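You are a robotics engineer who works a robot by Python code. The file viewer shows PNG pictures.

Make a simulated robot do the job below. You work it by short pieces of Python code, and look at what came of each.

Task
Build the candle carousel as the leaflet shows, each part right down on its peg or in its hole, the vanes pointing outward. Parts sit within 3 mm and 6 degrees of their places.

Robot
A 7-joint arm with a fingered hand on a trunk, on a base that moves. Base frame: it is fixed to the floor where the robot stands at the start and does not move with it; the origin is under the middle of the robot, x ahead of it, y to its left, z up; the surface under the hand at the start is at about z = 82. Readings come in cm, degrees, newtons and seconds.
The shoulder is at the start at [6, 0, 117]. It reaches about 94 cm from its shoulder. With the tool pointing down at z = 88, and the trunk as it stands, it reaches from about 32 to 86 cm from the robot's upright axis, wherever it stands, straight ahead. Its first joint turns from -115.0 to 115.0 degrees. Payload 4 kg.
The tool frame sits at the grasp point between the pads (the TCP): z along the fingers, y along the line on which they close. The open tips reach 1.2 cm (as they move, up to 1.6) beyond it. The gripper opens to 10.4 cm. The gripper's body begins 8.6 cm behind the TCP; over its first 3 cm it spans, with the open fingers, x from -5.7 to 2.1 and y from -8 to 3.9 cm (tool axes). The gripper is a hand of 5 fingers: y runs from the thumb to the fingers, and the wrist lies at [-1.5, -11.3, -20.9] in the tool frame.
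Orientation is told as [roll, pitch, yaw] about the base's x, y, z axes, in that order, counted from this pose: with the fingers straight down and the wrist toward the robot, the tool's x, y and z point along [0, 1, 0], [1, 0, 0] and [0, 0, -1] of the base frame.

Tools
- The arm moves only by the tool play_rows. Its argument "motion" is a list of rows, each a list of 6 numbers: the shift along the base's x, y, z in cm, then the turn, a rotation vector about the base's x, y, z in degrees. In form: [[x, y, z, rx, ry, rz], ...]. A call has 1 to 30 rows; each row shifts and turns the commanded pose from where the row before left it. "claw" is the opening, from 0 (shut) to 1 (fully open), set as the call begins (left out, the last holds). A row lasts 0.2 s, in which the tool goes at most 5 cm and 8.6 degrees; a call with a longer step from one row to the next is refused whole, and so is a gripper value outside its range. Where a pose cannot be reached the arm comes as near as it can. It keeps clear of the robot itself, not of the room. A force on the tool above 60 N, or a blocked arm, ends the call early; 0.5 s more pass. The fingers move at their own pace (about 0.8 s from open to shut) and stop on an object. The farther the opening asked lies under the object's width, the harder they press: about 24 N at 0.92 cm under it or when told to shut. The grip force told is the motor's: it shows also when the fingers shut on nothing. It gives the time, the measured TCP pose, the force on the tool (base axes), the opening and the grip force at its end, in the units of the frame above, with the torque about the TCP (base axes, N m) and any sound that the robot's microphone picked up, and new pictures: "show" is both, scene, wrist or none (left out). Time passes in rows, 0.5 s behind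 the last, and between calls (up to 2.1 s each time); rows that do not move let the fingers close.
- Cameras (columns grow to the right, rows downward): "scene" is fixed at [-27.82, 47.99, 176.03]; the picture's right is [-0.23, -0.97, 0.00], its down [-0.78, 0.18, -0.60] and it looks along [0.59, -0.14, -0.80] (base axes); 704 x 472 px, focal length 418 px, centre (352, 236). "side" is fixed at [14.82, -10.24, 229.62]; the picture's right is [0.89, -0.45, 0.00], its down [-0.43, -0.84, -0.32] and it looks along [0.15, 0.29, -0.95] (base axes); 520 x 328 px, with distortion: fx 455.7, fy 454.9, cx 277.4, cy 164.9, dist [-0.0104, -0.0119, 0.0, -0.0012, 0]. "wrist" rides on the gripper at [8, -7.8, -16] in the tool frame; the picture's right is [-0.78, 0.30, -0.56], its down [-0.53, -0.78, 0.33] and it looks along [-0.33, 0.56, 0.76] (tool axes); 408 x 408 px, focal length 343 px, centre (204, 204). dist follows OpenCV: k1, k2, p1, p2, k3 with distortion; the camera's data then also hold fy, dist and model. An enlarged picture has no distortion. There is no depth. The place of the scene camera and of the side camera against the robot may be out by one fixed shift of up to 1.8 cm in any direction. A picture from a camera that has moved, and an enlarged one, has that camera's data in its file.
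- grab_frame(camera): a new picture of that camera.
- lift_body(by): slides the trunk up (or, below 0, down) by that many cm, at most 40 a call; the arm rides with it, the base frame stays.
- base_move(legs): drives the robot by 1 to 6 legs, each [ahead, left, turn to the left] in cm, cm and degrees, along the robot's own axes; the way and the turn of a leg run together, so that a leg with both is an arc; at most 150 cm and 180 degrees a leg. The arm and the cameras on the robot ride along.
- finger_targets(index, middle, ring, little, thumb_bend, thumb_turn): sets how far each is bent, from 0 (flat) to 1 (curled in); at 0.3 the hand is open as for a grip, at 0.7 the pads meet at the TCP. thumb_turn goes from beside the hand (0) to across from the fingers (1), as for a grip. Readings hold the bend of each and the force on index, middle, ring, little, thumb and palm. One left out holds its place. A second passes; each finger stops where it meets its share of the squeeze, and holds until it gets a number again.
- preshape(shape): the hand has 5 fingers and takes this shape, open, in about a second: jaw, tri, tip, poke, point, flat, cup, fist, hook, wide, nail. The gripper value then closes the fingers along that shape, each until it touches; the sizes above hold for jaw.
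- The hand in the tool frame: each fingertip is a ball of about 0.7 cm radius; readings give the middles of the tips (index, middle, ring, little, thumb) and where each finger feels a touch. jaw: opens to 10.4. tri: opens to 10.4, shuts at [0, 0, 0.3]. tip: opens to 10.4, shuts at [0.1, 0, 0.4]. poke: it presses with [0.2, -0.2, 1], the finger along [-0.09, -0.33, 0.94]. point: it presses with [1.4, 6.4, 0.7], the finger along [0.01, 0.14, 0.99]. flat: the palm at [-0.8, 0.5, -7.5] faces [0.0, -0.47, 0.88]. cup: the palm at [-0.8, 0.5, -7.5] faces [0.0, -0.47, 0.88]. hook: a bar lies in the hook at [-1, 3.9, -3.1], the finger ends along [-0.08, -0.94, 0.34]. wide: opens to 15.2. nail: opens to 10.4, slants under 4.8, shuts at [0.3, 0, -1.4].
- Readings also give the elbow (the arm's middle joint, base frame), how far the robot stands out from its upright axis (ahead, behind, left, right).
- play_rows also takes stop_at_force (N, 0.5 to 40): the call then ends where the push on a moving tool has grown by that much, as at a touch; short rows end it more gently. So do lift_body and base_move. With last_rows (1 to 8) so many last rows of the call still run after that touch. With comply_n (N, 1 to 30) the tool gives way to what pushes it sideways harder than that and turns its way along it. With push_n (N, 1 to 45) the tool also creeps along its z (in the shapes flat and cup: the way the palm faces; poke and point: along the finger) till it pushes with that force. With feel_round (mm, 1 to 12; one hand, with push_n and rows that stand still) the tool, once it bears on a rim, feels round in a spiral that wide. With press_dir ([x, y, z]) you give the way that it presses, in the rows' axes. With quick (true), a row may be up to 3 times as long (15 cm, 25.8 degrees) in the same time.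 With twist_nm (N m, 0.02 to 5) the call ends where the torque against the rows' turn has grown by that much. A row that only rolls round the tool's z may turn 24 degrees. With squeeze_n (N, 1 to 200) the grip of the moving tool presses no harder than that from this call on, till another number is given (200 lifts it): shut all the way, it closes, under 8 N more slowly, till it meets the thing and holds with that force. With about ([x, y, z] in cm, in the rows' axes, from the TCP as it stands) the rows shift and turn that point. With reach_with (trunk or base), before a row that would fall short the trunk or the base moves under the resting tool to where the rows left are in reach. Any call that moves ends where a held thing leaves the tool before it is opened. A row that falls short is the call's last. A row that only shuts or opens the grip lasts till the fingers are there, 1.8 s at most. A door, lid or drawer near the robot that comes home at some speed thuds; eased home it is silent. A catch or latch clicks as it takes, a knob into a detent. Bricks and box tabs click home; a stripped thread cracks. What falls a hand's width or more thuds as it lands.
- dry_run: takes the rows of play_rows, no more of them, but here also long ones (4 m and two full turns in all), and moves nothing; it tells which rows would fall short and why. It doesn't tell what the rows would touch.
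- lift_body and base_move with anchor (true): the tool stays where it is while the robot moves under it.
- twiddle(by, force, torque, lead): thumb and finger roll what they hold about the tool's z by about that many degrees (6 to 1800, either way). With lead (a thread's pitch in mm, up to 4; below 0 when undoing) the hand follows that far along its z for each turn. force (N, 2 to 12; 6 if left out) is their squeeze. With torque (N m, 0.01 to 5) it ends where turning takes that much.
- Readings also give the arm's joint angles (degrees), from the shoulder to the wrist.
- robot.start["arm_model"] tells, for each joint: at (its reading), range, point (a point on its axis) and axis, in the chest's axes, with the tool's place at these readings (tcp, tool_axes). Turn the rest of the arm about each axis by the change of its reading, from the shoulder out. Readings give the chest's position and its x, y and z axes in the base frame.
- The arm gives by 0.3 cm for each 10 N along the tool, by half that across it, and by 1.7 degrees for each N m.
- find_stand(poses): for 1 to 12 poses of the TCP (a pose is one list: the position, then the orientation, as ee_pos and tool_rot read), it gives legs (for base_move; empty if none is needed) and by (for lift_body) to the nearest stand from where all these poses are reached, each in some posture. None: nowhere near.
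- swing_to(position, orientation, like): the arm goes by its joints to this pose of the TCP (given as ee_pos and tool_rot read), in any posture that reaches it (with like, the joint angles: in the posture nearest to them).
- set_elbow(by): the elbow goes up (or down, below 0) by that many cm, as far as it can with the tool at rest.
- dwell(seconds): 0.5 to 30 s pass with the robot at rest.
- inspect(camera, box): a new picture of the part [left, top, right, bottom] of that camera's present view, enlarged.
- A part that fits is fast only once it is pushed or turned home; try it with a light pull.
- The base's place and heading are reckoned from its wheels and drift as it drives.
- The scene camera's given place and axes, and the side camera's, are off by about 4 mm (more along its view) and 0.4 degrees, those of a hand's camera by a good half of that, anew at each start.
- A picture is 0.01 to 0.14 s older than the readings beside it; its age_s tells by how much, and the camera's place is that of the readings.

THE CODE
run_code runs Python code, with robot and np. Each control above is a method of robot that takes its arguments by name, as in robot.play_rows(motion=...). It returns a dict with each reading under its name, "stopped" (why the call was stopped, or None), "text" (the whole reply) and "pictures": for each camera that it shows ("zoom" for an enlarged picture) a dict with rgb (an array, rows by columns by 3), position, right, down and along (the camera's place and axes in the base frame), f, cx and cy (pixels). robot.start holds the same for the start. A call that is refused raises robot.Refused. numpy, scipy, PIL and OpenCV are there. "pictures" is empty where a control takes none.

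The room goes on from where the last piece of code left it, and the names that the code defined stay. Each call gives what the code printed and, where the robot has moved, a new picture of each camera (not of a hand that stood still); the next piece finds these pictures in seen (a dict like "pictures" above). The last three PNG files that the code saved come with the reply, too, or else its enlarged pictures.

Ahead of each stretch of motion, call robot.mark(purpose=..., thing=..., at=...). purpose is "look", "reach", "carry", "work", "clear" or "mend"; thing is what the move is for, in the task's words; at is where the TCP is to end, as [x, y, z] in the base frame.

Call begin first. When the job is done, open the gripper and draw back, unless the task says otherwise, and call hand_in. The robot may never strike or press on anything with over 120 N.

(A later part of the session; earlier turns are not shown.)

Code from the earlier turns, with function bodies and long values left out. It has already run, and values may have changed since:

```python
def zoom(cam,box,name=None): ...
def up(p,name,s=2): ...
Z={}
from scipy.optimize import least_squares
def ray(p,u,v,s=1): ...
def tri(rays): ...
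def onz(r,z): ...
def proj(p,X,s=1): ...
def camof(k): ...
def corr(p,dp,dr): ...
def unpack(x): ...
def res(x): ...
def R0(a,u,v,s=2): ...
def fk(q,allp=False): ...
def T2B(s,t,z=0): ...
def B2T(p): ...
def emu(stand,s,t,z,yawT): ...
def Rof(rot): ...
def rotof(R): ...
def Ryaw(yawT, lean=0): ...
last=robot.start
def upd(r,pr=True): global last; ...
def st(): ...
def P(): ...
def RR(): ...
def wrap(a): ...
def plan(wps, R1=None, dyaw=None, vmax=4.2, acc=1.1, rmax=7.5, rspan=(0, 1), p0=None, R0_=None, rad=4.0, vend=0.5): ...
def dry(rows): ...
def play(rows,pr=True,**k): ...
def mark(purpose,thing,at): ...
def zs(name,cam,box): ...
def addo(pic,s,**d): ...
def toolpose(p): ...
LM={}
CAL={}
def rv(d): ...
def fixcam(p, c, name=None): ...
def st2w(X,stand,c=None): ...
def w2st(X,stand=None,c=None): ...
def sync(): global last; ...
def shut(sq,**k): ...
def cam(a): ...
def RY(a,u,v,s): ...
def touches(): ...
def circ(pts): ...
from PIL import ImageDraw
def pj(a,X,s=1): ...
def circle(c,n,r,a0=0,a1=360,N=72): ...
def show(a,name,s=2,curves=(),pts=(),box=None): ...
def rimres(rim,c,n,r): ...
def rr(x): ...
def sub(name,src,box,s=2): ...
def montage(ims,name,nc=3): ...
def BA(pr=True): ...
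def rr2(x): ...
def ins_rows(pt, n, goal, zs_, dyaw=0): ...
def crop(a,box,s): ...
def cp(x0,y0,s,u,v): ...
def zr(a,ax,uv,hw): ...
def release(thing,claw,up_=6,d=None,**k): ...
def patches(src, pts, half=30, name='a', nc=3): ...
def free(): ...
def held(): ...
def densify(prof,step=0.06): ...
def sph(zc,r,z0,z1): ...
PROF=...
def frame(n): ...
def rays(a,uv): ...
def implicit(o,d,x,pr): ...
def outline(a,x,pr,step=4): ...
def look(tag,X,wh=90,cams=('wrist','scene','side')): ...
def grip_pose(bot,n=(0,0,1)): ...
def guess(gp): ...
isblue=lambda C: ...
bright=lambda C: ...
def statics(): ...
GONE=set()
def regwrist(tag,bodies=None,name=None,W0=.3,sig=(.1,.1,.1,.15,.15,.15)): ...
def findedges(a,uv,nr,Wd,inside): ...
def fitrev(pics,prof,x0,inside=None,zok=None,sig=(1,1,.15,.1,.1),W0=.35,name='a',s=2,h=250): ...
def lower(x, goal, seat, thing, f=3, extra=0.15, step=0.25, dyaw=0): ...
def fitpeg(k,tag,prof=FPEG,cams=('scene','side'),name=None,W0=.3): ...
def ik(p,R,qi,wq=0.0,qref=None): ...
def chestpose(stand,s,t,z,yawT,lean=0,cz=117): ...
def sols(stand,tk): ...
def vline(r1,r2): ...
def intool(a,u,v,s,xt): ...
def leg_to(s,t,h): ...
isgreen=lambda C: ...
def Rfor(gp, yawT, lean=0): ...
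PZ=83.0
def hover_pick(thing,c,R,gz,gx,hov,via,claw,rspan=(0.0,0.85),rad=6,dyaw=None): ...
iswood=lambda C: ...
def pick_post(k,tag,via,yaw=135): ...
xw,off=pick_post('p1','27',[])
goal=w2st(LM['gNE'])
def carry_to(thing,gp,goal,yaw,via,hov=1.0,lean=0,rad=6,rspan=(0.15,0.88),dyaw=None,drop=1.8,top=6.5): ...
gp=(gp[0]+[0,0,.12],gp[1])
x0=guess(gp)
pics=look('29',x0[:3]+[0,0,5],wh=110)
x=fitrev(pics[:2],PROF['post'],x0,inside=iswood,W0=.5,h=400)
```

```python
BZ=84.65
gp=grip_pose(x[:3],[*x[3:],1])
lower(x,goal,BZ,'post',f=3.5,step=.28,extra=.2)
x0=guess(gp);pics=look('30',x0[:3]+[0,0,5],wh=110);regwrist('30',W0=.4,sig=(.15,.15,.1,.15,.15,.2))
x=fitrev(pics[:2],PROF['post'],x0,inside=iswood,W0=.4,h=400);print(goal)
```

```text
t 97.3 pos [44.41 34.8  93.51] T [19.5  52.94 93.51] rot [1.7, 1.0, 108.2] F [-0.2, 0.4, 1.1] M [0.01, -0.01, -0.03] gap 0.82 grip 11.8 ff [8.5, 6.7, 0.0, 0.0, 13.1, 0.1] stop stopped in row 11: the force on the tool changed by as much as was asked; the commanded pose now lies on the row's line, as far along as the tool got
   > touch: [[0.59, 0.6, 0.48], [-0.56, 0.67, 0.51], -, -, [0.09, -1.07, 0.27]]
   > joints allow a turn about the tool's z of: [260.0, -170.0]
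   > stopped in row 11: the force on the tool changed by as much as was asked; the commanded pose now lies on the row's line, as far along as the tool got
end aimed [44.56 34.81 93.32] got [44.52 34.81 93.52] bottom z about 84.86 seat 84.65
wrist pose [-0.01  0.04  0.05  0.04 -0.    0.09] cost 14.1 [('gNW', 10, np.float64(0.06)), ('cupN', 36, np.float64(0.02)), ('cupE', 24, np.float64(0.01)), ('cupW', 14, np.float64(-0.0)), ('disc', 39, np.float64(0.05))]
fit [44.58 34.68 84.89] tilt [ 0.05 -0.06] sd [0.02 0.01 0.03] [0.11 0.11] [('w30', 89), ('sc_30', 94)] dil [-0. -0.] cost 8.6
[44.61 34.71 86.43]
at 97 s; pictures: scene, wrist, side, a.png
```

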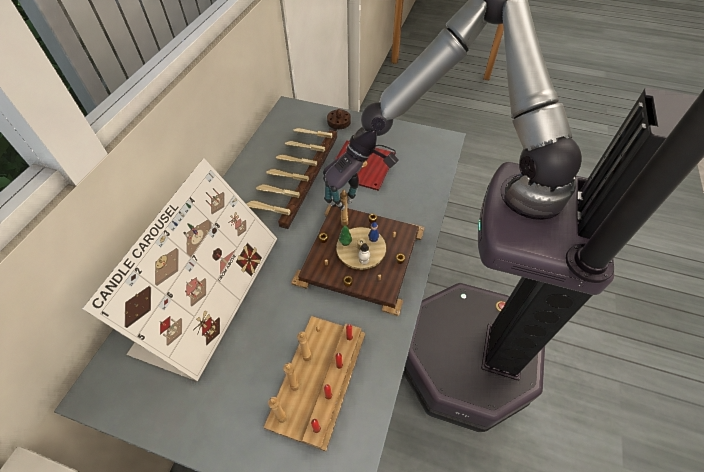

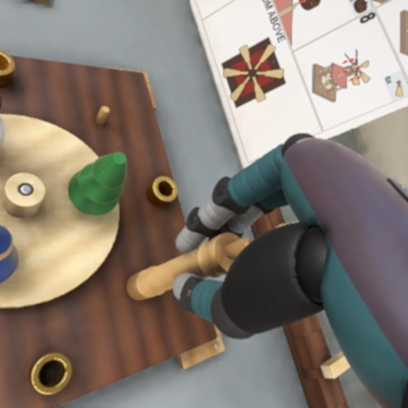

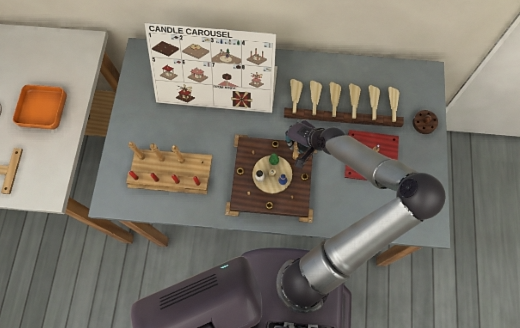

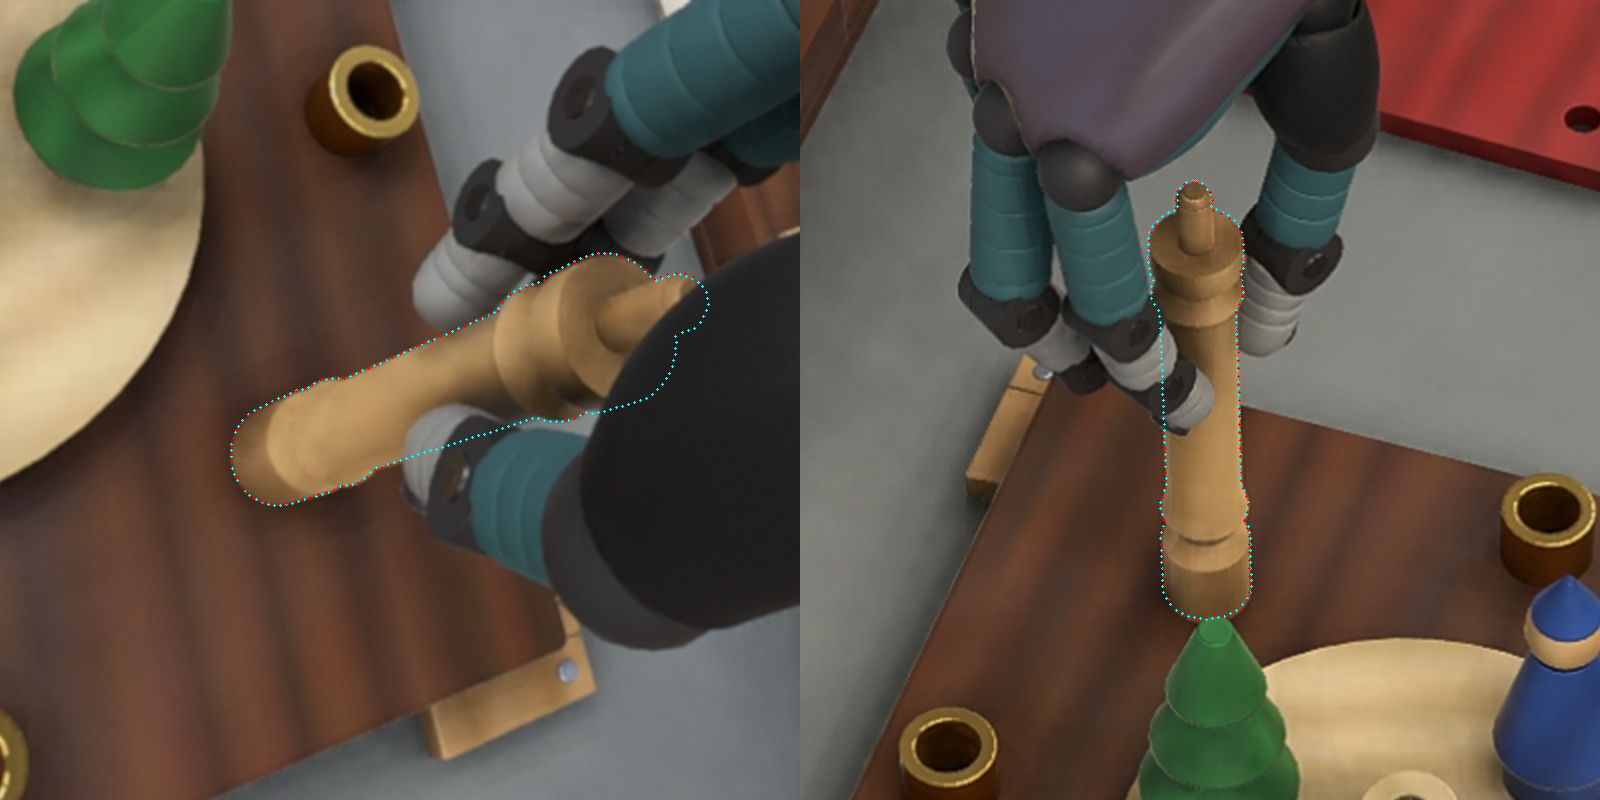

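```python
BZ=84.85;GONE.add('gNE')
def pick_post(k,tag,via,yaw=135):
    R=Ryaw(yaw);c=w2st(LM[k]);gz=PZ+8.4+.36
    g=hover_pick('post',c,R,gz,(0.03,0.0),6.6,via,0.38)
    pics=look(tag,[*c[:2],91],wh=110,cams=('wrist',))
    xw=fitrev(pics,PROF['post'],[*c[:2],PZ,0,0],inside=iswood,sig=(.4,.4,.03,.004,.004),W0=.35,name=None)
    d=xw[:2]+xw[3:]*8.4-c[:2];print('seen off by',d);assert np.linalg.norm(d)<.45
    g=g+np.array([*(0.8*d),0]);sync();mark('reach','post',g)
    play(plan([g+[0,0,4],g],R,vmax=1.9,acc=0.6,vend=0.25,rad=1.5),pr=False);print(g,sync());assert free(),last['text']
    pics=look(tag+'b',[*c[:2],90],wh=110,cams=('wrist',))
    xw=fitrev(pics,PROF['post'],xw,inside=iswood,sig=(.4,.4,.03,.004,.004),W0=.25,name='b',s=1,h=200)
    off=RR().T@(xw[:3]+8.4*np.array([*xw[3:],1])-P());print('in tool',off);assert np.hypot(off[0],off[1])<.27
    shut(12);assert held();sync()
    return grip_pose(xw[:3],[*xw[3:],1])
release('post',0.38,7)
gp=pick_post('p2','31',[P()+[0,0,2.5],T2B(-5,51,103)])
```

```text
t 100.0 pos [ 44.47  34.9  100.56] T [ 19.5   53.06 100.56] rot [2.0, 0.7, 108.2] F [0.3, -0.1, -0.5] M [0.01, -0.01, 0.02] gap 3.9 grip 0.0 ff [0.1, 0.0, 0.0, 0.0, 0.0, 0.1] stop None
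   > joints allow a turn about the tool's z of: [40.0, -170.0]
t 103.6 pos [ 9.28 51.36 98.32] T [-19.09  48.57  98.32] rot [0.0, 0.2, 103.6] F [-0.2, -0.3, -0.4] M [0.01, 0.02, -0.03] gap 3.9 grip 0.1 ff [0.0, 0.0, 0.0, 0.0, 0.1, 0.0] stop None
   > joints allow a turn about the tool's z of: [150.0, -140.0]
hover [ 9.45 51.32 98.36] [ 9.4  51.34 98.28] [ -0.18   0.11 103.7 ] [-40.8, 39.7, 6.8, 95.4, -27.6, 9.0, 25.6] [21.5, 16.82, 144.04]
fit [ 9.54 51.48 83.  ] tilt [-0.01  0.04] sd [0.03 0.03 0.03] [0.17 0.14] [('w31', 58)] dil [-0.01] cost 5.3
seen off by [0.11 0.17]
[ 9.54 51.46 91.76] [ 9.66 51.46 91.87]
fit [ 9.61 51.47 83.  ] tilt [-0.02  0.23] sd [0.03 0.03 0.03] [0.15 0.15] [('w31b', 85)] dil [0.01] cost 5.4
in tool [0.04 0.06 0.47]
t 106.8 pos [ 9.39 51.37 91.85] T [-19.    48.64  91.85] rot [-0.2, 0.3, 103.2] F [0.7, -0.6, -0.2] M [0.02, -0.04, 0.0] gap 0.93 grip 9.1 ff [3.6, 6.7, 0.0, 0.1, 9.4, 0.0] stop None
   > mean force: [0.09, -0.1, 0.16]
   > touch: [[0.6, 0.97, 0.42], [-0.62, 0.82, 0.5], -, -, [0.09, -0.96, 0.32]]
   > joints allow a turn about the tool's z of: [160.0, -150.0]
[[ 0.91  1.35  0.43]
 [-0.83  1.17  0.45]
 [ 0.17 -1.35  0.34]]
at 107 s; pictures: scene, wrist, side, b.png
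```

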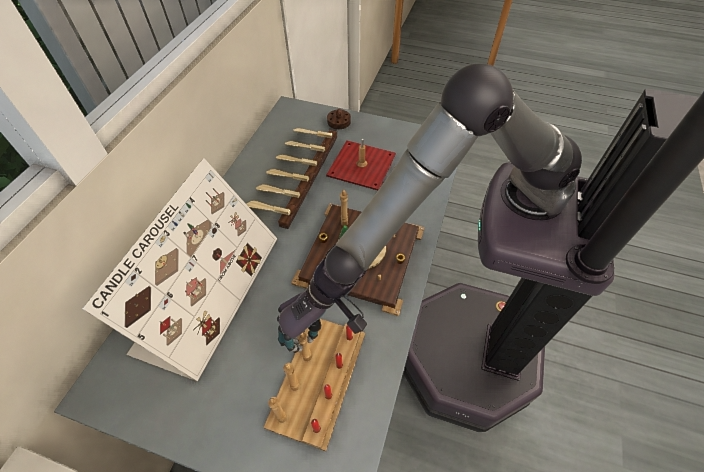

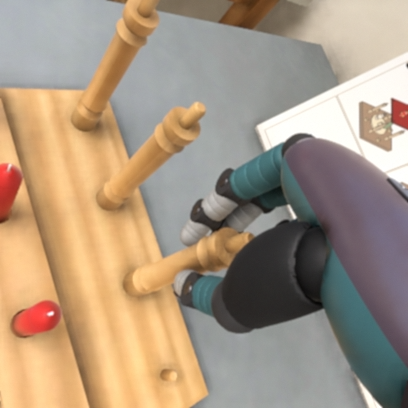

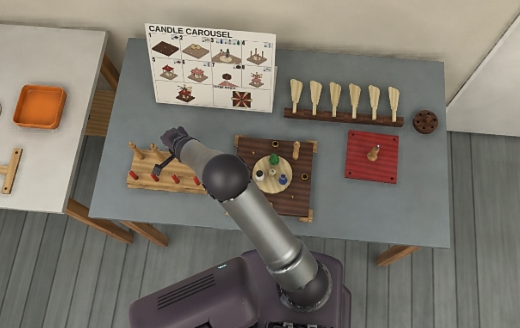

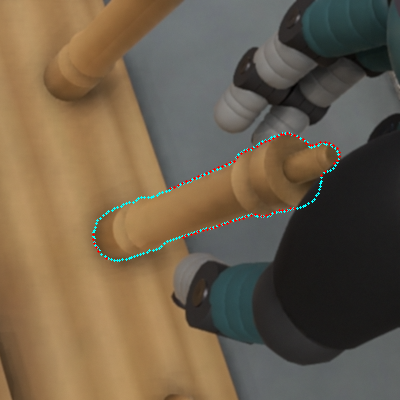

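```python
def place_look(tag,gp,prof,inside,zc=5,wh=110,W0=.6,cams=2,zok=None,h=190):
    x0=guess(gp);pics=look(tag,x0[:3]+[0,0,zc],wh=wh);regwrist(tag,W0=.4,sig=(.15,.15,.1,.15,.15,.2))
    x=fitrev(pics[:cams],prof,x0,inside=inside,W0=W0,zok=zok,name=None)
    x=fitrev(pics[:cams],prof,x,inside=inside,W0=.2,zok=zok,s=1,h=h,sig=(1,1,.15,.1,.1));print('guess',x0[:3],'goal',goal);return x
goal=w2st(LM['gSE'])
carry_to('post',gp,goal,148,[P()+[0,0,12.5],T2B(8,39.5,104.5)],top=8,rad=6.5)
x=place_look('32',gp,PROF['post'],iswood)
```

```text
t 111.3 pos [37.01 22.32 96.37] T [19.76 38.44 96.37] rot [0.1, -0.2, 116.2] F [-0.5, -0.7, 0.4] M [0.03, 0.05, -0.01] gap 0.89 grip 8.3 ff [4.2, 6.3, 0.0, 0.1, 9.5, 0.1] stop None
   > touch: [[0.65, 0.8, 0.41], [-0.6, 0.79, 0.48], -, -, [-0.05, -0.93, 0.36]]
   > joints allow a turn about the tool's z of: [360.0, -200.0]
hover [37.09 22.39 96.29] [37.07 22.47 96.24] [  0.17  -0.31 116.38] [74.7, 47.4, 69.3, 137.5, -36.3, 12.8, -40.9] [50.2, -11.91, 140.83]
wrist pose [ 0.05 -0.    0.07 -0.04 -0.03  0.01] cost 8.2 [('gNW', 9, np.float64(0.03)), ('cupE', 19, np.float64(0.02)), ('cupS', 41, np.float64(0.01)), ('cupW', 23, np.float64(0.02))]
fit [36.7  22.14 87.52] tilt [2.18 1.53] sd [0.01 0.01 0.03] [0.12 0.13] [('w32', 93), ('sc_32', 88)] dil [-0.  0.] cost 11.7
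fit [36.7  22.13 87.53] tilt [2.19 1.56] sd [0.01 0.01 0.03] [0.12 0.13] [('w32', 91), ('sc_32', 88)] dil [-0.  0.] cost 11.0
guess [36.96 22.55 87.37] goal [37.04 22.43 86.42]
at 111 s; pictures: scene, wrist, side, a.png
```

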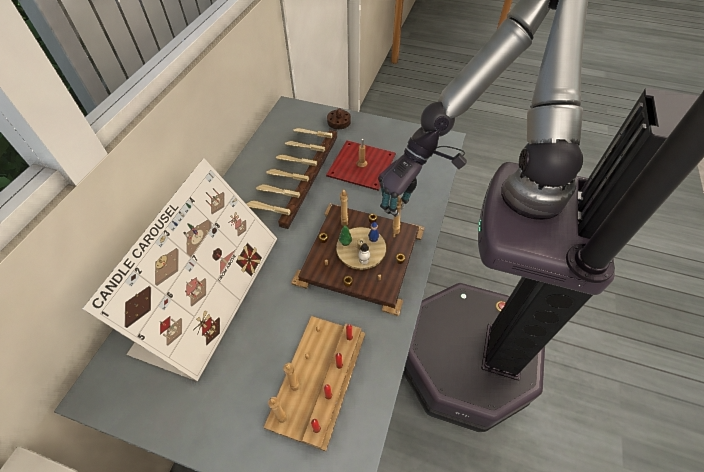

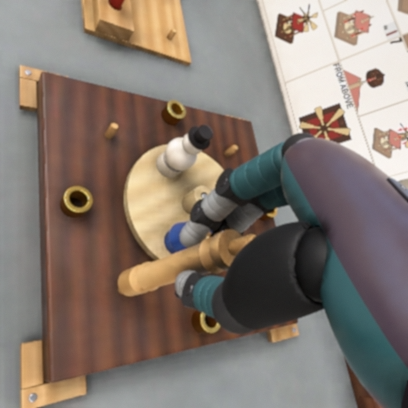

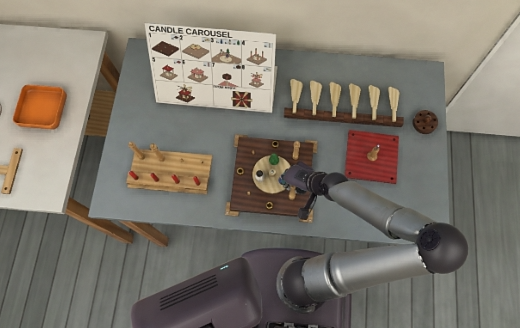

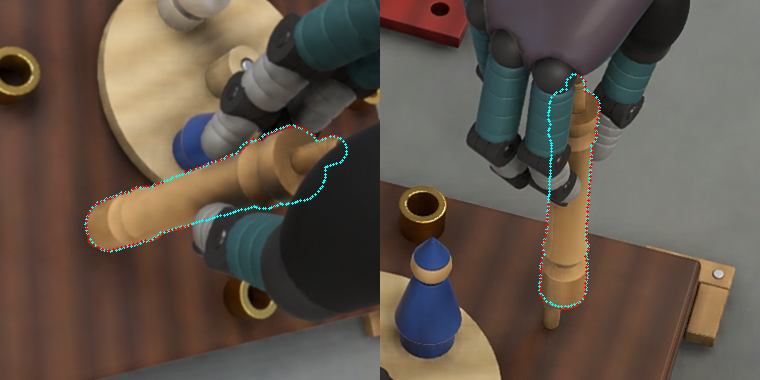

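```python
gp=grip_pose(x[:3],[*x[3:],1])
lower(x,goal,BZ,'post',f=3.5,step=.28,extra=.25)
x=place_look('33',gp,PROF['post'],iswood,W0=.4)
```

```text
t 114.2 pos [37.02 22.3  93.72] T [19.78 38.43 93.72] rot [-2.6, -0.5, 116.1] F [0.1, -0.2, -0.6] M [-0.01, -0.01, -0.02] gap 0.84 grip 10.8 ff [4.3, 6.3, 0.0, 0.0, 11.0, 0.0] stop stopped in row 10: the force on the tool changed by as much as was asked; the commanded pose now lies on the row's line, as far along as the tool got
   > touch: [[0.65, 0.8, 0.4], [-0.6, 0.74, 0.52], -, -, [-0.05, -0.88, 0.43]]
   > joints allow a turn about the tool's z of: [360.0, -200.0]
   > stopped in row 10: the force on the tool changed by as much as was asked; the commanded pose now lies on the row's line, as far along as the tool got
end aimed [37.08 22.53 93.57] got [37.14 22.43 93.72] bottom z about 85.01 seat 84.85
wrist pose [-0.01 -0.02 -0.04 -0.02 -0.02  0.08] cost 8.2 [('gSW', 11, np.float64(0.06)), ('cupS', 42, np.float64(0.01)), ('cupW', 25, np.float64(0.02))]
fit [37.05 22.39 84.91] tilt [-0.18 -0.35] sd [0.01 0.01 0.03] [0.12 0.13] [('w33', 96), ('sc_33', 76)] dil [-0.  0.] cost 10.1
fit [37.05 22.4  84.91] tilt [-0.2  -0.37] sd [0.01 0.01 0.03] [0.12 0.13] [('w33', 96), ('sc_33', 76)] dil [-0.    0.01] cost 9.9
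guess [37.12 22.32 84.99] goal [37.04 22.43 86.42]
at 114 s; pictures: scene, wrist, side, a.png
```

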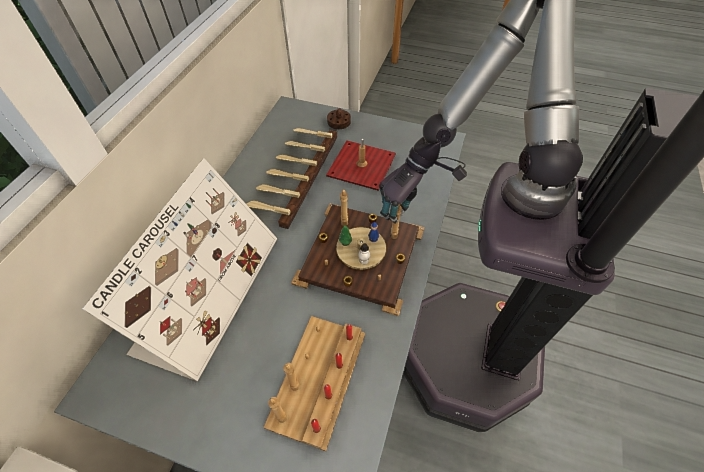

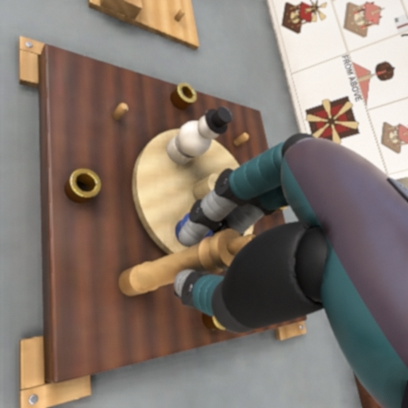

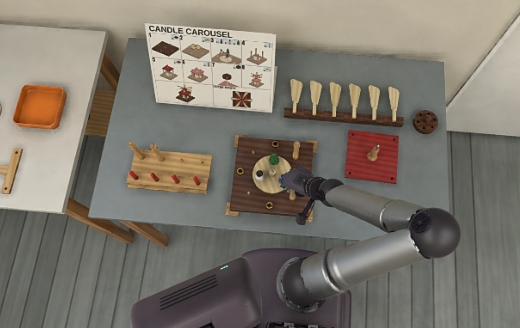

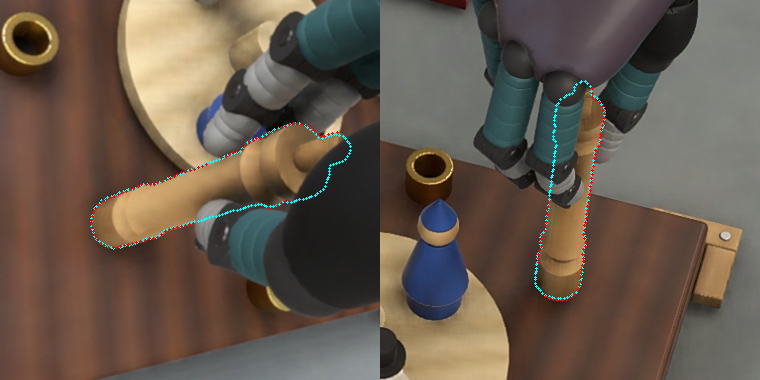

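```python
GONE.add('gSE')
release('post',0.38,7)
gp=pick_post('p3','34',[P()+[0,0,2.5],T2B(-12,46,103)])
```

```text
t 117.4 pos [ 37.03  22.45 100.73] T [ 19.71  38.56 100.73] rot [-2.6, -0.5, 116.1] F [-0.3, 0.3, 0.5] M [0.0, 0.0, -0.02] gap 3.86 grip 0.1 ff [0.1, 0.1, 0.0, 0.0, 0.0, 0.0] stop None
   > joints allow a turn about the tool's z of: [40.0, -200.0]
t 122.0 pos [ 3.48 54.72 98.29] T [-25.79  48.39  98.29] rot [-0.1, 0.4, 103.5] F [0.1, 0.1, 0.3] M [0.01, -0.03, 0.0] gap 3.86 grip 0.0 ff [0.0, 0.1, 0.1, 0.1, 0.0, 0.0] stop None
   > joints allow a turn about the tool's z of: [120.0, -110.0]
hover [ 3.47 54.99 98.36] [ 3.39 54.9  98.21] [  0.     0.18 103.57] [-49.7, 45.9, 2.3, 83.4, -20.8, 14.9, 24.2] [17.54, 18.43, 141.4]
fit [ 3.48 55.17 83.  ] tilt [0.05 0.12] sd [0.03 0.03 0.03] [0.16 0.14] [('w34', 59)] dil [-0.] cost 5.3
seen off by [0.05 0.2 ]
[ 3.51 55.15 91.76] [ 3.56 55.04 91.89]
fit [ 3.54 55.11 83.  ] tilt [0.1  0.28] sd [0.02 0.03 0.03] [0.15 0.15] [('w34b', 91)] dil [0.01] cost 5.8
in tool [-0.02  0.11  0.49]
t 125.4 pos [ 3.66 55.12 91.74] T [-25.85  48.82  91.74] rot [-0.4, 0.0, 103.0] F [0.2, 0.7, 0.7] M [0.03, -0.04, -0.01] gap 1.15 grip 12.4 ff [6.9, 5.8, 0.0, 0.1, 11.4, 0.0] stop None
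   > mean force: [-0.18, -0.14, 0.14]
   > touch: [[0.71, 0.74, 0.44], [-0.63, 0.66, 0.51], -, -, [0.1, -0.98, 0.24]]
   > joints allow a turn about the tool's z of: [110.0, -110.0]
[[ 0.87  1.11  0.38]
 [-0.96  1.01  0.42]
 [ 0.07 -1.52  0.32]]
at 125 s; pictures: scene, wrist, side, b.png
```

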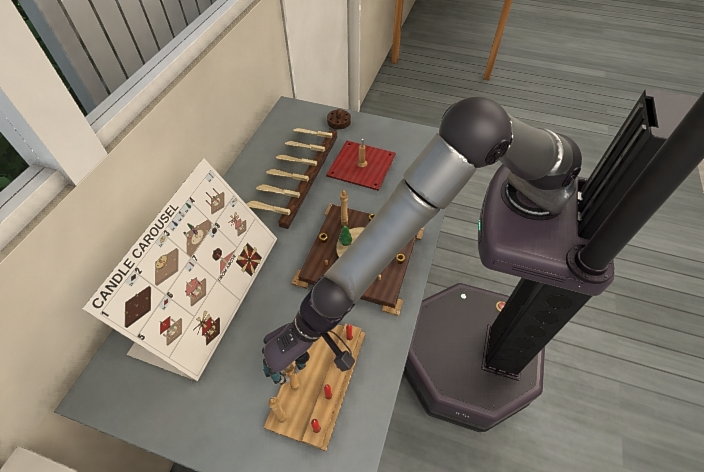

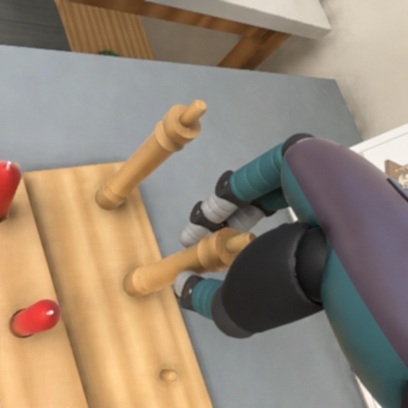

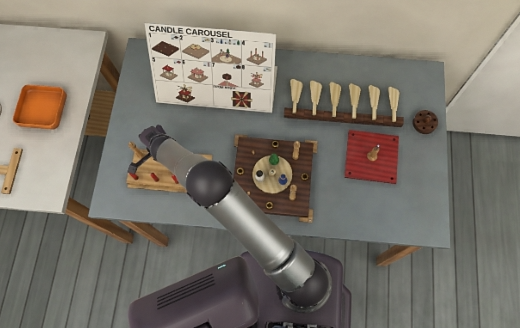

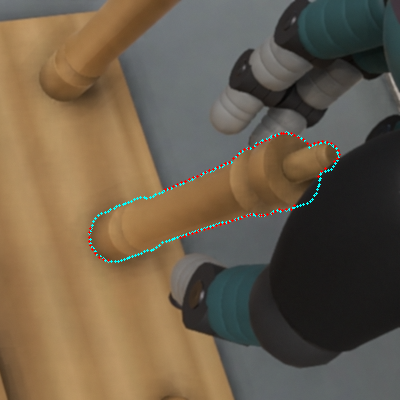

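```python
goal=w2st(LM['gNW'])
carry_to('post',gp,goal,138,[P()+[0,0,9.5]],top=5,rad=5.5)
x=place_look('35',gp,PROF['post'],iswood)
```

```text
t 129.3 pos [32.35 42.21 96.24] T [ 5.34 52.91 96.24] rot [-0.2, -0.5, 106.2] F [-0.8, 0.0, 0.2] M [-0.01, -0.01, 0.01] gap 1.0 grip 8.3 ff [7.1, 6.7, 0.0, 0.0, 7.8, 0.1] stop None
   > touch: [[0.69, 0.87, 0.49], [-0.37, 0.67, 0.48], -, -, [0.05, -1.02, 0.29]]
   > joints allow a turn about the tool's z of: [230.0, -190.0]
hover [32.38 42.16 96.28] [32.38 42.23 96.24] [ -0.1   -0.56 106.22] [18.6, 40.2, 39.6, 113.8, -23.4, 2.8, -17.6] [42.71, 9.01, 144.17]
wrist pose [ 0.04 -0.06  0.03  0.   -0.06  0.1 ] cost 8.2 [('gNW', 9, np.float64(0.02)), ('cupN', 39, np.float64(0.03)), ('cupW', 38, np.float64(0.01)), ('disc', 25, np.float64(0.03))]
fit [31.94 41.98 87.61] tilt [ 1.51 -0.07] sd [0.02 0.01 0.03] [0.12 0.11] [('w35', 101), ('sc_35', 100)] dil [-0. -0.] cost 11.1
fit [31.94 41.98 87.65] tilt [ 1.55 -0.07] sd [0.02 0.01 0.03] [0.13 0.11] [('w35', 100), ('sc_35', 101)] dil [-0. -0.] cost 10.1
guess [32.26 42.33 87.39] goal [32.32 42.26 86.43]
at 129 s; pictures: scene, wrist, side, a.png
```

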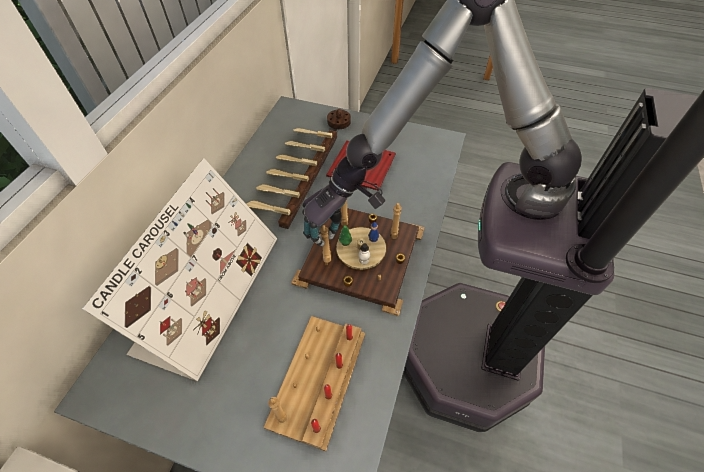

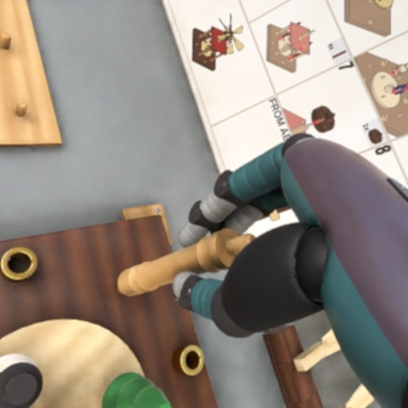

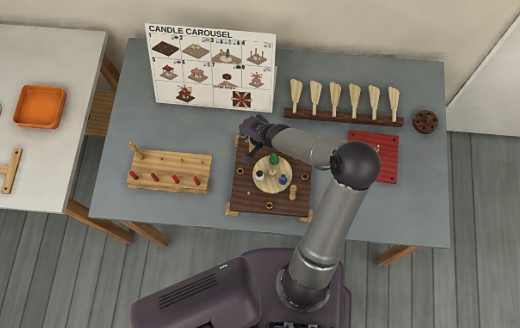

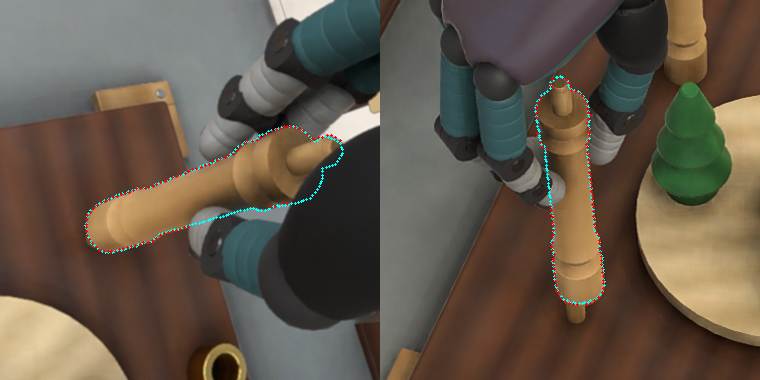

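```python
GONE.add('gNW');regwrist('35',W0=.4,sig=(.15,.15,.1,.15,.15,.2))
x1=fitrev(['w35','sc_35'],PROF['post'],x,inside=iswood,W0=.2,name=None);assert np.linalg.norm(x1[:2]-x[:2])<.12;x=x1
gp=grip_pose(x[:3],[*x[3:],1])
lower(x,goal,BZ,'post',f=3.5,step=.28,extra=.25)
x=place_look('36',gp,PROF['post'],iswood,W0=.4)
```

```text
wrist pose [ 0.04 -0.06  0.03 -0.   -0.07  0.11] cost 3.4 [('cupN', 37, np.float64(0.02)), ('cupW', 28, np.float64(0.01)), ('disc', 25, np.float64(0.03))]
fit [31.93 41.98 87.67] tilt [ 1.59 -0.03] sd [0.02 0.01 0.03] [0.13 0.11] [('w35', 100), ('sc_35', 102)] dil [-0. -0.] cost 10.0
t 132.3 pos [32.43 42.44 93.55] T [ 5.29 53.15 93.55] rot [-1.5, -0.1, 106.2] F [0.4, 0.7, 0.7] M [0.04, 0.04, 0.01] gap 0.97 grip 9.8 ff [7.9, 6.5, 0.0, 0.0, 9.9, 0.1] stop stopped in row 11: the force on the tool changed by as much as was asked; the commanded pose now lies on the row's line, as far along as the tool got
   > touch: [[0.75, 0.75, 0.4], [-0.45, 0.65, 0.41], -, -, [0.12, -0.96, 0.19]]
   > joints allow a turn about the tool's z of: [230.0, -190.0]
   > stopped in row 11: the force on the tool changed by as much as was asked; the commanded pose now lies on the row's line, as far along as the tool got
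end aimed [32.53 42.53 93.43] got [32.56 42.51 93.53] bottom z about 84.95 seat 84.85
wrist pose [-0.01  0.06 -0.01  0.03  0.01 -0.05] cost 8.6 [('cupN', 21, np.float64(0.02)), ('cupW', 19, np.float64(-0.02)), ('disc', 28, np.float64(0.04))]
fit [32.28 42.28 84.98] tilt [0.07 0.65] sd [0.02 0.01 0.03] [0.12 0.11] [('w36', 103), ('sc_36', 92)] dil [-0. -0.] cost 10.6
fit [32.28 42.28 84.98] tilt [0.07 0.63] sd [0.02 0.01 0.03] [0.12 0.11] [('w36', 103), ('sc_36', 95)] dil [-0. -0.] cost 10.8
guess [32.34 42.26 84.94] goal [32.32 42.26 86.43]
at 132 s; pictures: scene, wrist, side, a.png
```

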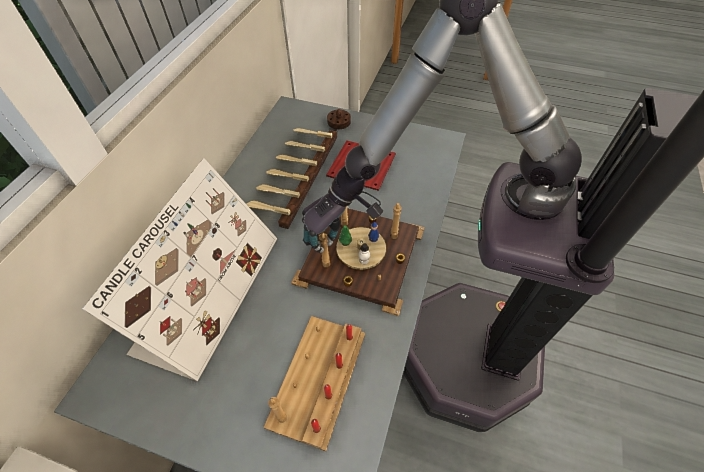

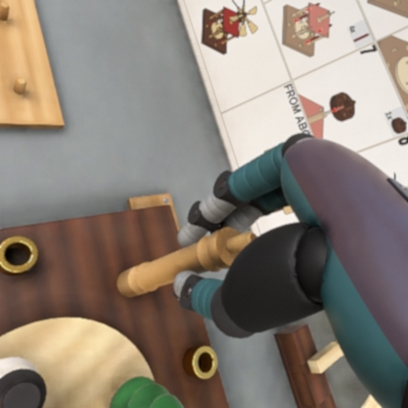

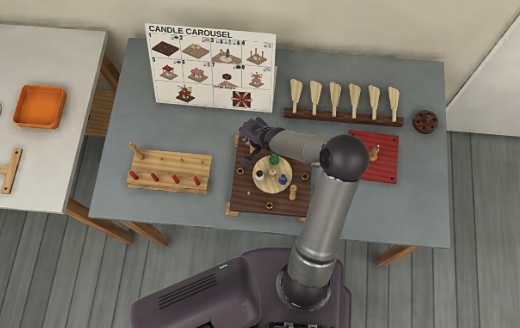

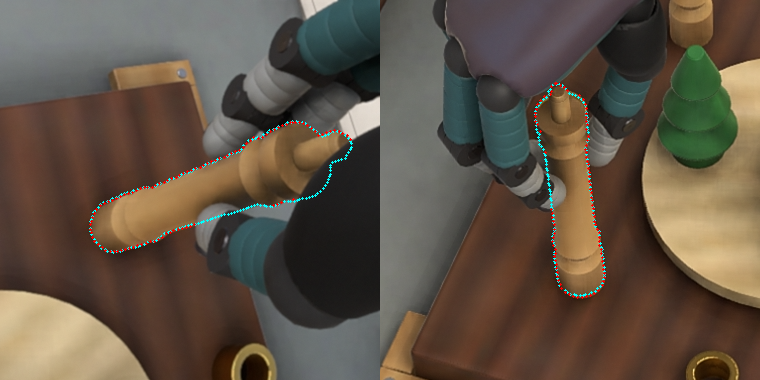

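```python
release('post',0.38,7)
gp=pick_post('p4','37',[P()+[0,0,2.5],T2B(-20,50,103)],yaw=142)
```

```text
t 134.8 pos [ 32.5   42.49 100.54] T [  5.32  53.23 100.54] rot [-1.6, -0.1, 106.2] F [0.2, -0.2, 0.0] M [0.0, -0.01, 0.02] gap 3.86 grip 0.0 ff [0.1, 0.0, 0.1, 0.0, 0.1, 0.1] stop None
   > joints allow a turn about the tool's z of: [230.0, -180.0]
t 138.2 pos [-2.63 58.46 98.53] T [-32.96  48.36  98.53] rot [-0.2, 0.6, 109.8] F [-0.5, -1.0, -0.5] M [-0.01, -0.01, 0.0] gap 3.86 grip 0.1 ff [0.1, 0.0, 0.1, 0.1, 0.0, 0.1] stop None
   > joints allow a turn about the tool's z of: [90.0, -80.0]
hover [-2.51 58.65 98.36] [-2.45 58.59 98.38] [ -0.17   0.42 110.01] [-48.3, 53.9, 10.8, 68.1, -23.9, 23.1, 19.6] [17.21, 22.04, 137.86]
fit [-2.33 58.86 83.  ] tilt [0.02 0.07] sd [0.03 0.04 0.03] [0.16 0.17] [('w37', 56)] dil [-0.01] cost 5.4
seen off by [0.21 0.23]
[-2.34 58.83 91.76] [-2.44 58.82 91.76]
fit [-2.42 58.85 83.  ] tilt [0.11 0.08] sd [0.02 0.03 0.03] [0.15 0.15] [('w37b', 83)] dil [0.] cost 4.6
in tool [-0.05  0.03  0.37]
t 141.7 pos [-2.48 58.76 91.9 ] T [-32.99  48.69  91.9 ] rot [0.0, 0.0, 110.5] F [0.2, -0.3, -0.6] M [0.01, 0.02, -0.01] gap 1.08 grip 12.2 ff [6.4, 7.2, 0.0, 0.0, 10.8, 0.0] stop None
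   > mean force: [0.05, 0.04, 0.06]
   > touch: [[0.42, 0.63, 0.36], [-0.68, 0.79, 0.42], -, -, [-0.04, -1.01, 0.31]]
   > joints allow a turn about the tool's z of: [90.0, -80.0]
[[ 0.9   0.89  0.39]
 [-0.94  1.15  0.42]
 [-0.09 -1.65  0.32]]
at 142 s; pictures: scene, wrist, side, b.png
```

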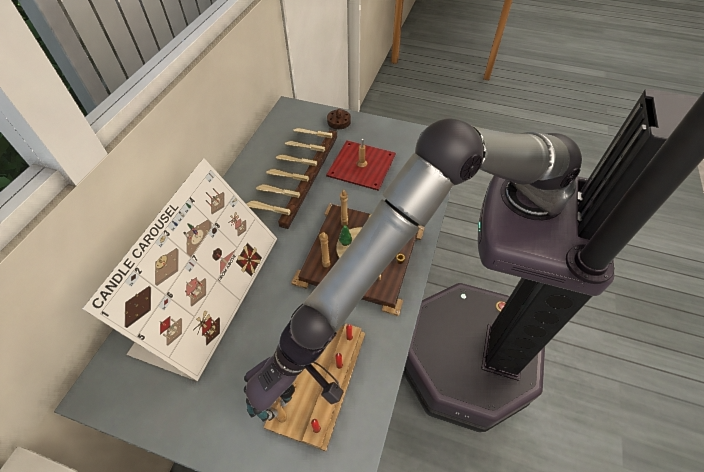

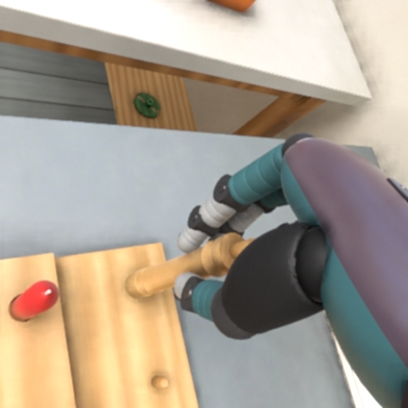

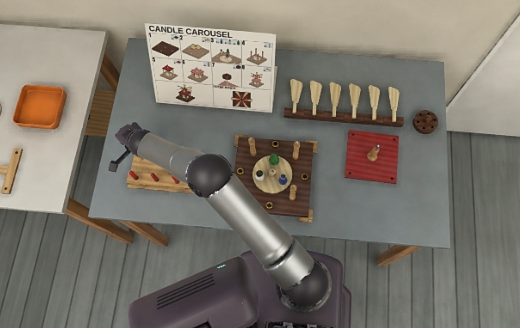

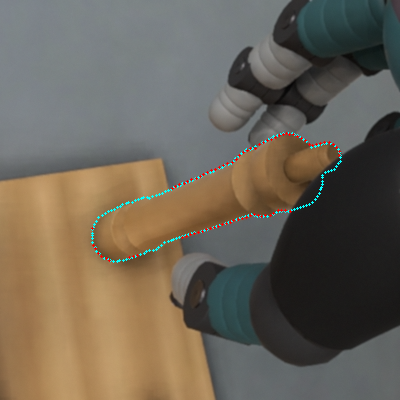

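```python
goal=w2st(LM['gSW']);GONE.add('gSW')
carry_to('post',gp,goal,142,[P()+[0,0,11.5]],top=7,rad=6)
x=place_look('38',gp,PROF['post'],iswood)
```

```text
t 146.2 pos [24.69 29.9  96.29] T [ 5.29 38.41 96.29] rot [0.0, 0.0, 110.5] F [0.2, 0.2, -0.5] M [-0.02, -0.02, 0.02] gap 1.08 grip 12.0 ff [6.2, 7.6, 0.0, 0.1, 10.7, 0.1] stop None
   > touch: [[0.47, 0.52, 0.36], [-0.59, 0.82, 0.41], -, -, [-0.03, -1.0, 0.24]]
   > joints allow a turn about the tool's z of: [360.0, -220.0]
hover [24.72 29.95 96.19] [24.75 29.85 96.23] [  0.05  -0.   110.46] [17.6, 27.0, 41.3, 137.8, -19.4, -10.4, -16.1] [37.13, 5.51, 148.61]
wrist pose [ 0.09  0.08  0.03  0.05 -0.06  0.01] cost 3.2 [('cupS', 12, np.float64(-0.06))]
fit [24.96 29.75 87.5 ] tilt [ 0.22 -0.14] sd [0.02 0.01 0.03] [0.13 0.13] [('w38', 75), ('sc_38', 79)] dil [0. 0.] cost 11.6
fit [24.96 29.75 87.5 ] tilt [ 0.19 -0.16] sd [0.02 0.01 0.03] [0.13 0.13] [('w38', 78), ('sc_38', 79)] dil [-0.  0.] cost 11.7
guess [24.78 29.86 87.47] goal [24.76 30.   86.43]
at 146 s; pictures: scene, wrist, side, a.png
```

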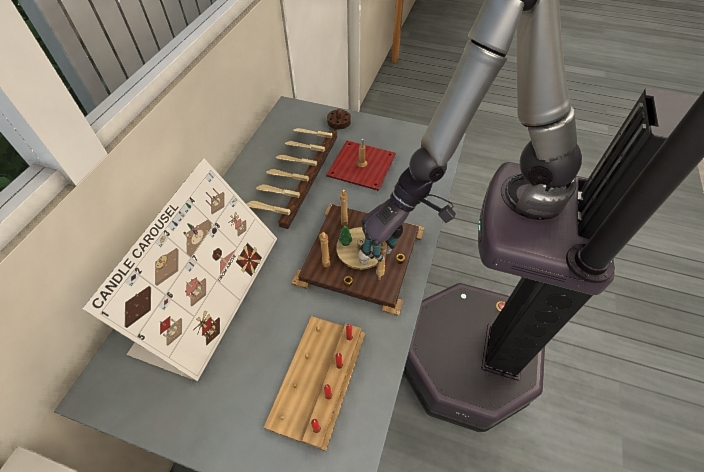

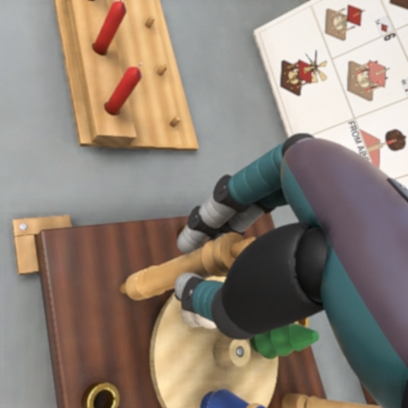

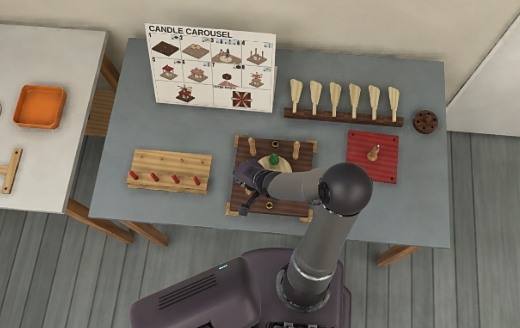

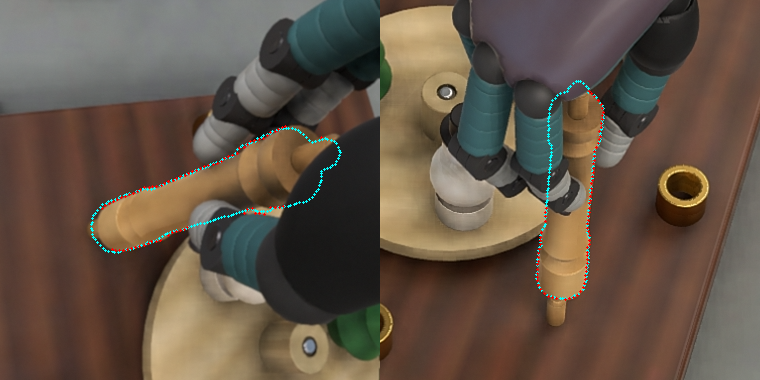

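```python
import inspect as _i
def regwrist(tag,bodies=None,name=None,W0=.3,sig=(.1,.1,.1,.15,.15,.15)):
    a='w'+tag+'_f';zs(a,'wrist',[0,0,408,408])['pose_id']='w'+tag;pid='w'+tag;CAL['pn'][pid]=np.zeros(6);bodies=bodies or statics()
    for Wc in(W0,W0*.7,.2):
        dat=[]
        for k,X,prof,ins in bodies:
            x=np.array([*w2st(X),0,0]);pr=densify(prof,.15);dep=(X-cam(a)['position'])@cam(a)['along']
            if dep<5 or np.abs(pj(a,x[:3])-204).max()>330: continue
            o=outline(a,x,pr,5 if k=='disc' else 3 if k[0]=='P' else 2)
            if o is None or len(o[0])<6: continue
            uv,nr,gn,zz=o;pxcm=Z[a]['f']/dep;e,ok=findedges(a,uv,nr,max(3,int(Wc*pxcm)),ins)
            if ok.sum()>max(8,min(16,.4*len(uv))): dat.append((k,x,pr,e[ok],gn[ok]*pxcm))
        def res(y):
            CAL['pn'][pid]=y[:6];r=[y[:6]/sig,y[6:]/.03]
            for i,(k,x,pr,e,g) in enumerate(dat):
                q=(implicit(*rays(a,e),x,pr)[0]/g-y[6+i]-.02)/.03;r.append(np.sqrt(8/len(q))*np.sign(q)*np.sqrt(np.log1p(q*q)))
            return np.concatenate(r)
        sol=least_squares(res,np.concatenate([CAL['pn'][pid],np.zeros(len(dat))]));res(sol.x)
    print('wrist pose',sol.x[:6],'cost %.1f'%sol.cost,[(d[0],len(d[3]),float(round(v,2))) for d,v in zip(dat,sol.x[6:])])
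    if name:
        im=show(a,None,2);d=ImageDraw.Draw(im)
        for k,x,pr,e,g in dat:
            for u,v in outline(a,x,pr,2)[0]*2: d.ellipse([u-1,v-1,u,v],fill=(0,255,255))
            for u,v in e*2: d.ellipse([u-1,v-1,u,v],fill=(255,0,0))
        im.save(name+'.png')
regwrist('38',W0=.4,sig=(.15,.15,.1,.15,.15,.2),name='b')
x=fitrev(['w38','sc_38'],PROF['post'],x,inside=iswood,W0=.2,name=None)
xp=fitrev(['w38','sc_38'],[(-1.58,.36),(-.2,.36),(0,.26)],[*goal,0,0],sig=(.2,.2,.01,.002,.002),W0=.2,name='a',h=100,s=3,zok=lambda a,z:z<-.8);print(goal)
```

```text
wrist pose [ 0.02  0.19  0.02  0.1  -0.02  0.05] cost 5.6 [('cupS', 15, -0.02)]
fit [24.84 29.8  87.68] tilt [ 0.2  -0.19] sd [0.02 0.01 0.03] [0.13 0.13] [('w38', 76), ('sc_38', 78)] dil [-0. -0.] cost 12.0
fit [24.67 29.97 86.43] tilt [0. 0.] sd [0.02 0.01 0.01] [0.11 0.11] [('w38', 6), ('sc_38', 11)] dil [0.   0.01] cost 5.9
[24.76 30.   86.43]
at 146 s; pictures: b.png, a.png
```

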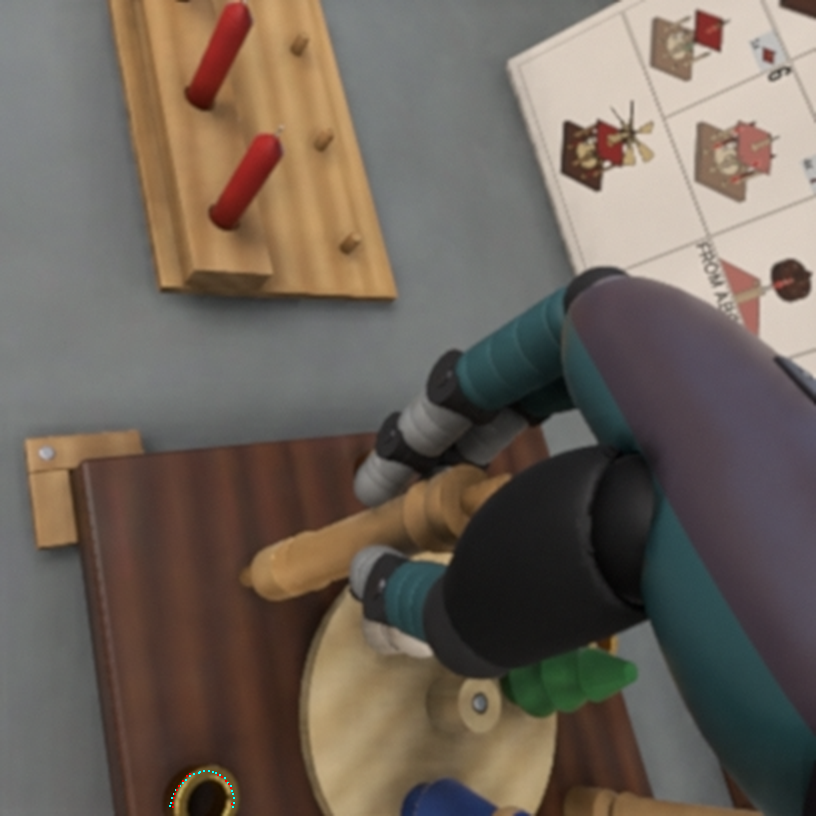

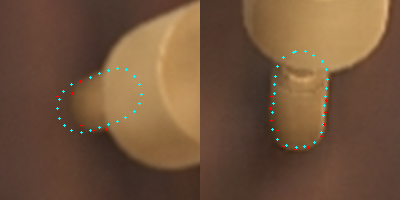

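```python
bright=lambda C:(C[...,0]>90)&(C[...,0]>C[...,2]*1.25)&(C[...,1]>C[...,0]*.7)
regwrist('38',W0=.4,sig=(.15,.15,.1,.15,.15,.2))
for k,uv in dict(scrSW=(46,453),bpin=(480,704)).items(): print(k,pj('w38_f',w2st(LM[k]),2)-uv)
x=fitrev(['w38','sc_38'],PROF['post'],x,inside=iswood,W0=.25,name=None)
xp=fitrev(['w38','sc_38'],[(-1.58,.36),(-.2,.36),(0,.26)],[*goal,0,0],sig=(.2,.2,.01,.002,.002),W0=.2,name='a',h=100,s=3,zok=lambda a,z:z<-.8);print(goal)
```

```text
wrist pose [ 0.13  0.08 -0.11 -0.1   0.11  0.25] cost 5.9 [('cupS', 26, 0.0), ('disc', 36, -0.01)]
scrSW [-0.27 -0.86]
bpin [ 1.32 -0.3 ]
fit [24.93 29.76 87.6 ] tilt [ 0.19 -0.06] sd [0.01 0.01 0.02] [0.11 0.12] [('w38', 92), ('sc_38', 78)] dil [-0.  0.] cost 7.9
fit [24.75 29.94 86.43] tilt [-0.    0.01] sd [0.02 0.01 0.01] [0.11 0.11] [('w38', 9), ('sc_38', 11)] dil [0.02 0.02] cost 7.9
[24.76 30.   86.43]
at 146 s; pictures: a.png
```

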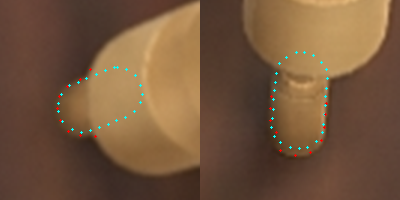

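```python
gp=grip_pose(x[:3],[*x[3:],1])
lower(x,(goal+xp[:3])/2,BZ,'post',f=3.5,step=.28,extra=.25)
x=place_look('39',gp,PROF['post'],iswood,W0=.4)
```

```text
t 149.3 pos [24.46 30.16 93.43] T [ 4.96 38.51 93.43] rot [0.0, 0.0, 110.5] F [-0.1, -0.7, 0.3] M [0.01, -0.01, -0.01] gap 1.08 grip 12.7 ff [6.3, 7.8, 0.1, 0.1, 11.0, 0.0] stop stopped in row 11: the force on the tool changed by as much as was asked; the commanded pose now lies on the row's line, as far along as the tool got
   > touch: [[0.49, 0.62, 0.37], [-0.61, 0.85, 0.44], -, -, [-0.08, -0.99, 0.21]]
   > joints allow a turn about the tool's z of: [360.0, -220.0]
   > stopped in row 11: the force on the tool changed by as much as was asked; the commanded pose now lies on the row's line, as far along as the tool got
end aimed [24.55 30.08 93.48] got [24.56 30.21 93.4 ] bottom z about 84.76 seat 84.85
wrist pose [-0.04 -0.1   0.05  0.05 -0.03  0.16] cost 10.5 [('cupN', 16, 0.0), ('cupS', 18, 0.01), ('disc', 27, -0.04)]
fit [24.72 30.01 84.86] tilt [-0.17  0.12] sd [0.01 0.01 0.03] [0.11 0.12] [('w39', 92), ('sc_39', 74)] dil [-0.  0.] cost 8.4
fit [24.71 30.01 84.87] tilt [-0.16  0.12] sd [0.01 0.01 0.03] [0.11 0.12] [('w39', 95), ('sc_39', 74)] dil [-0.  0.] cost 8.4
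guess [24.75 30.12 84.77] goal [24.76 30.   86.43]
at 149 s; pictures: scene, wrist, side, a.png
```

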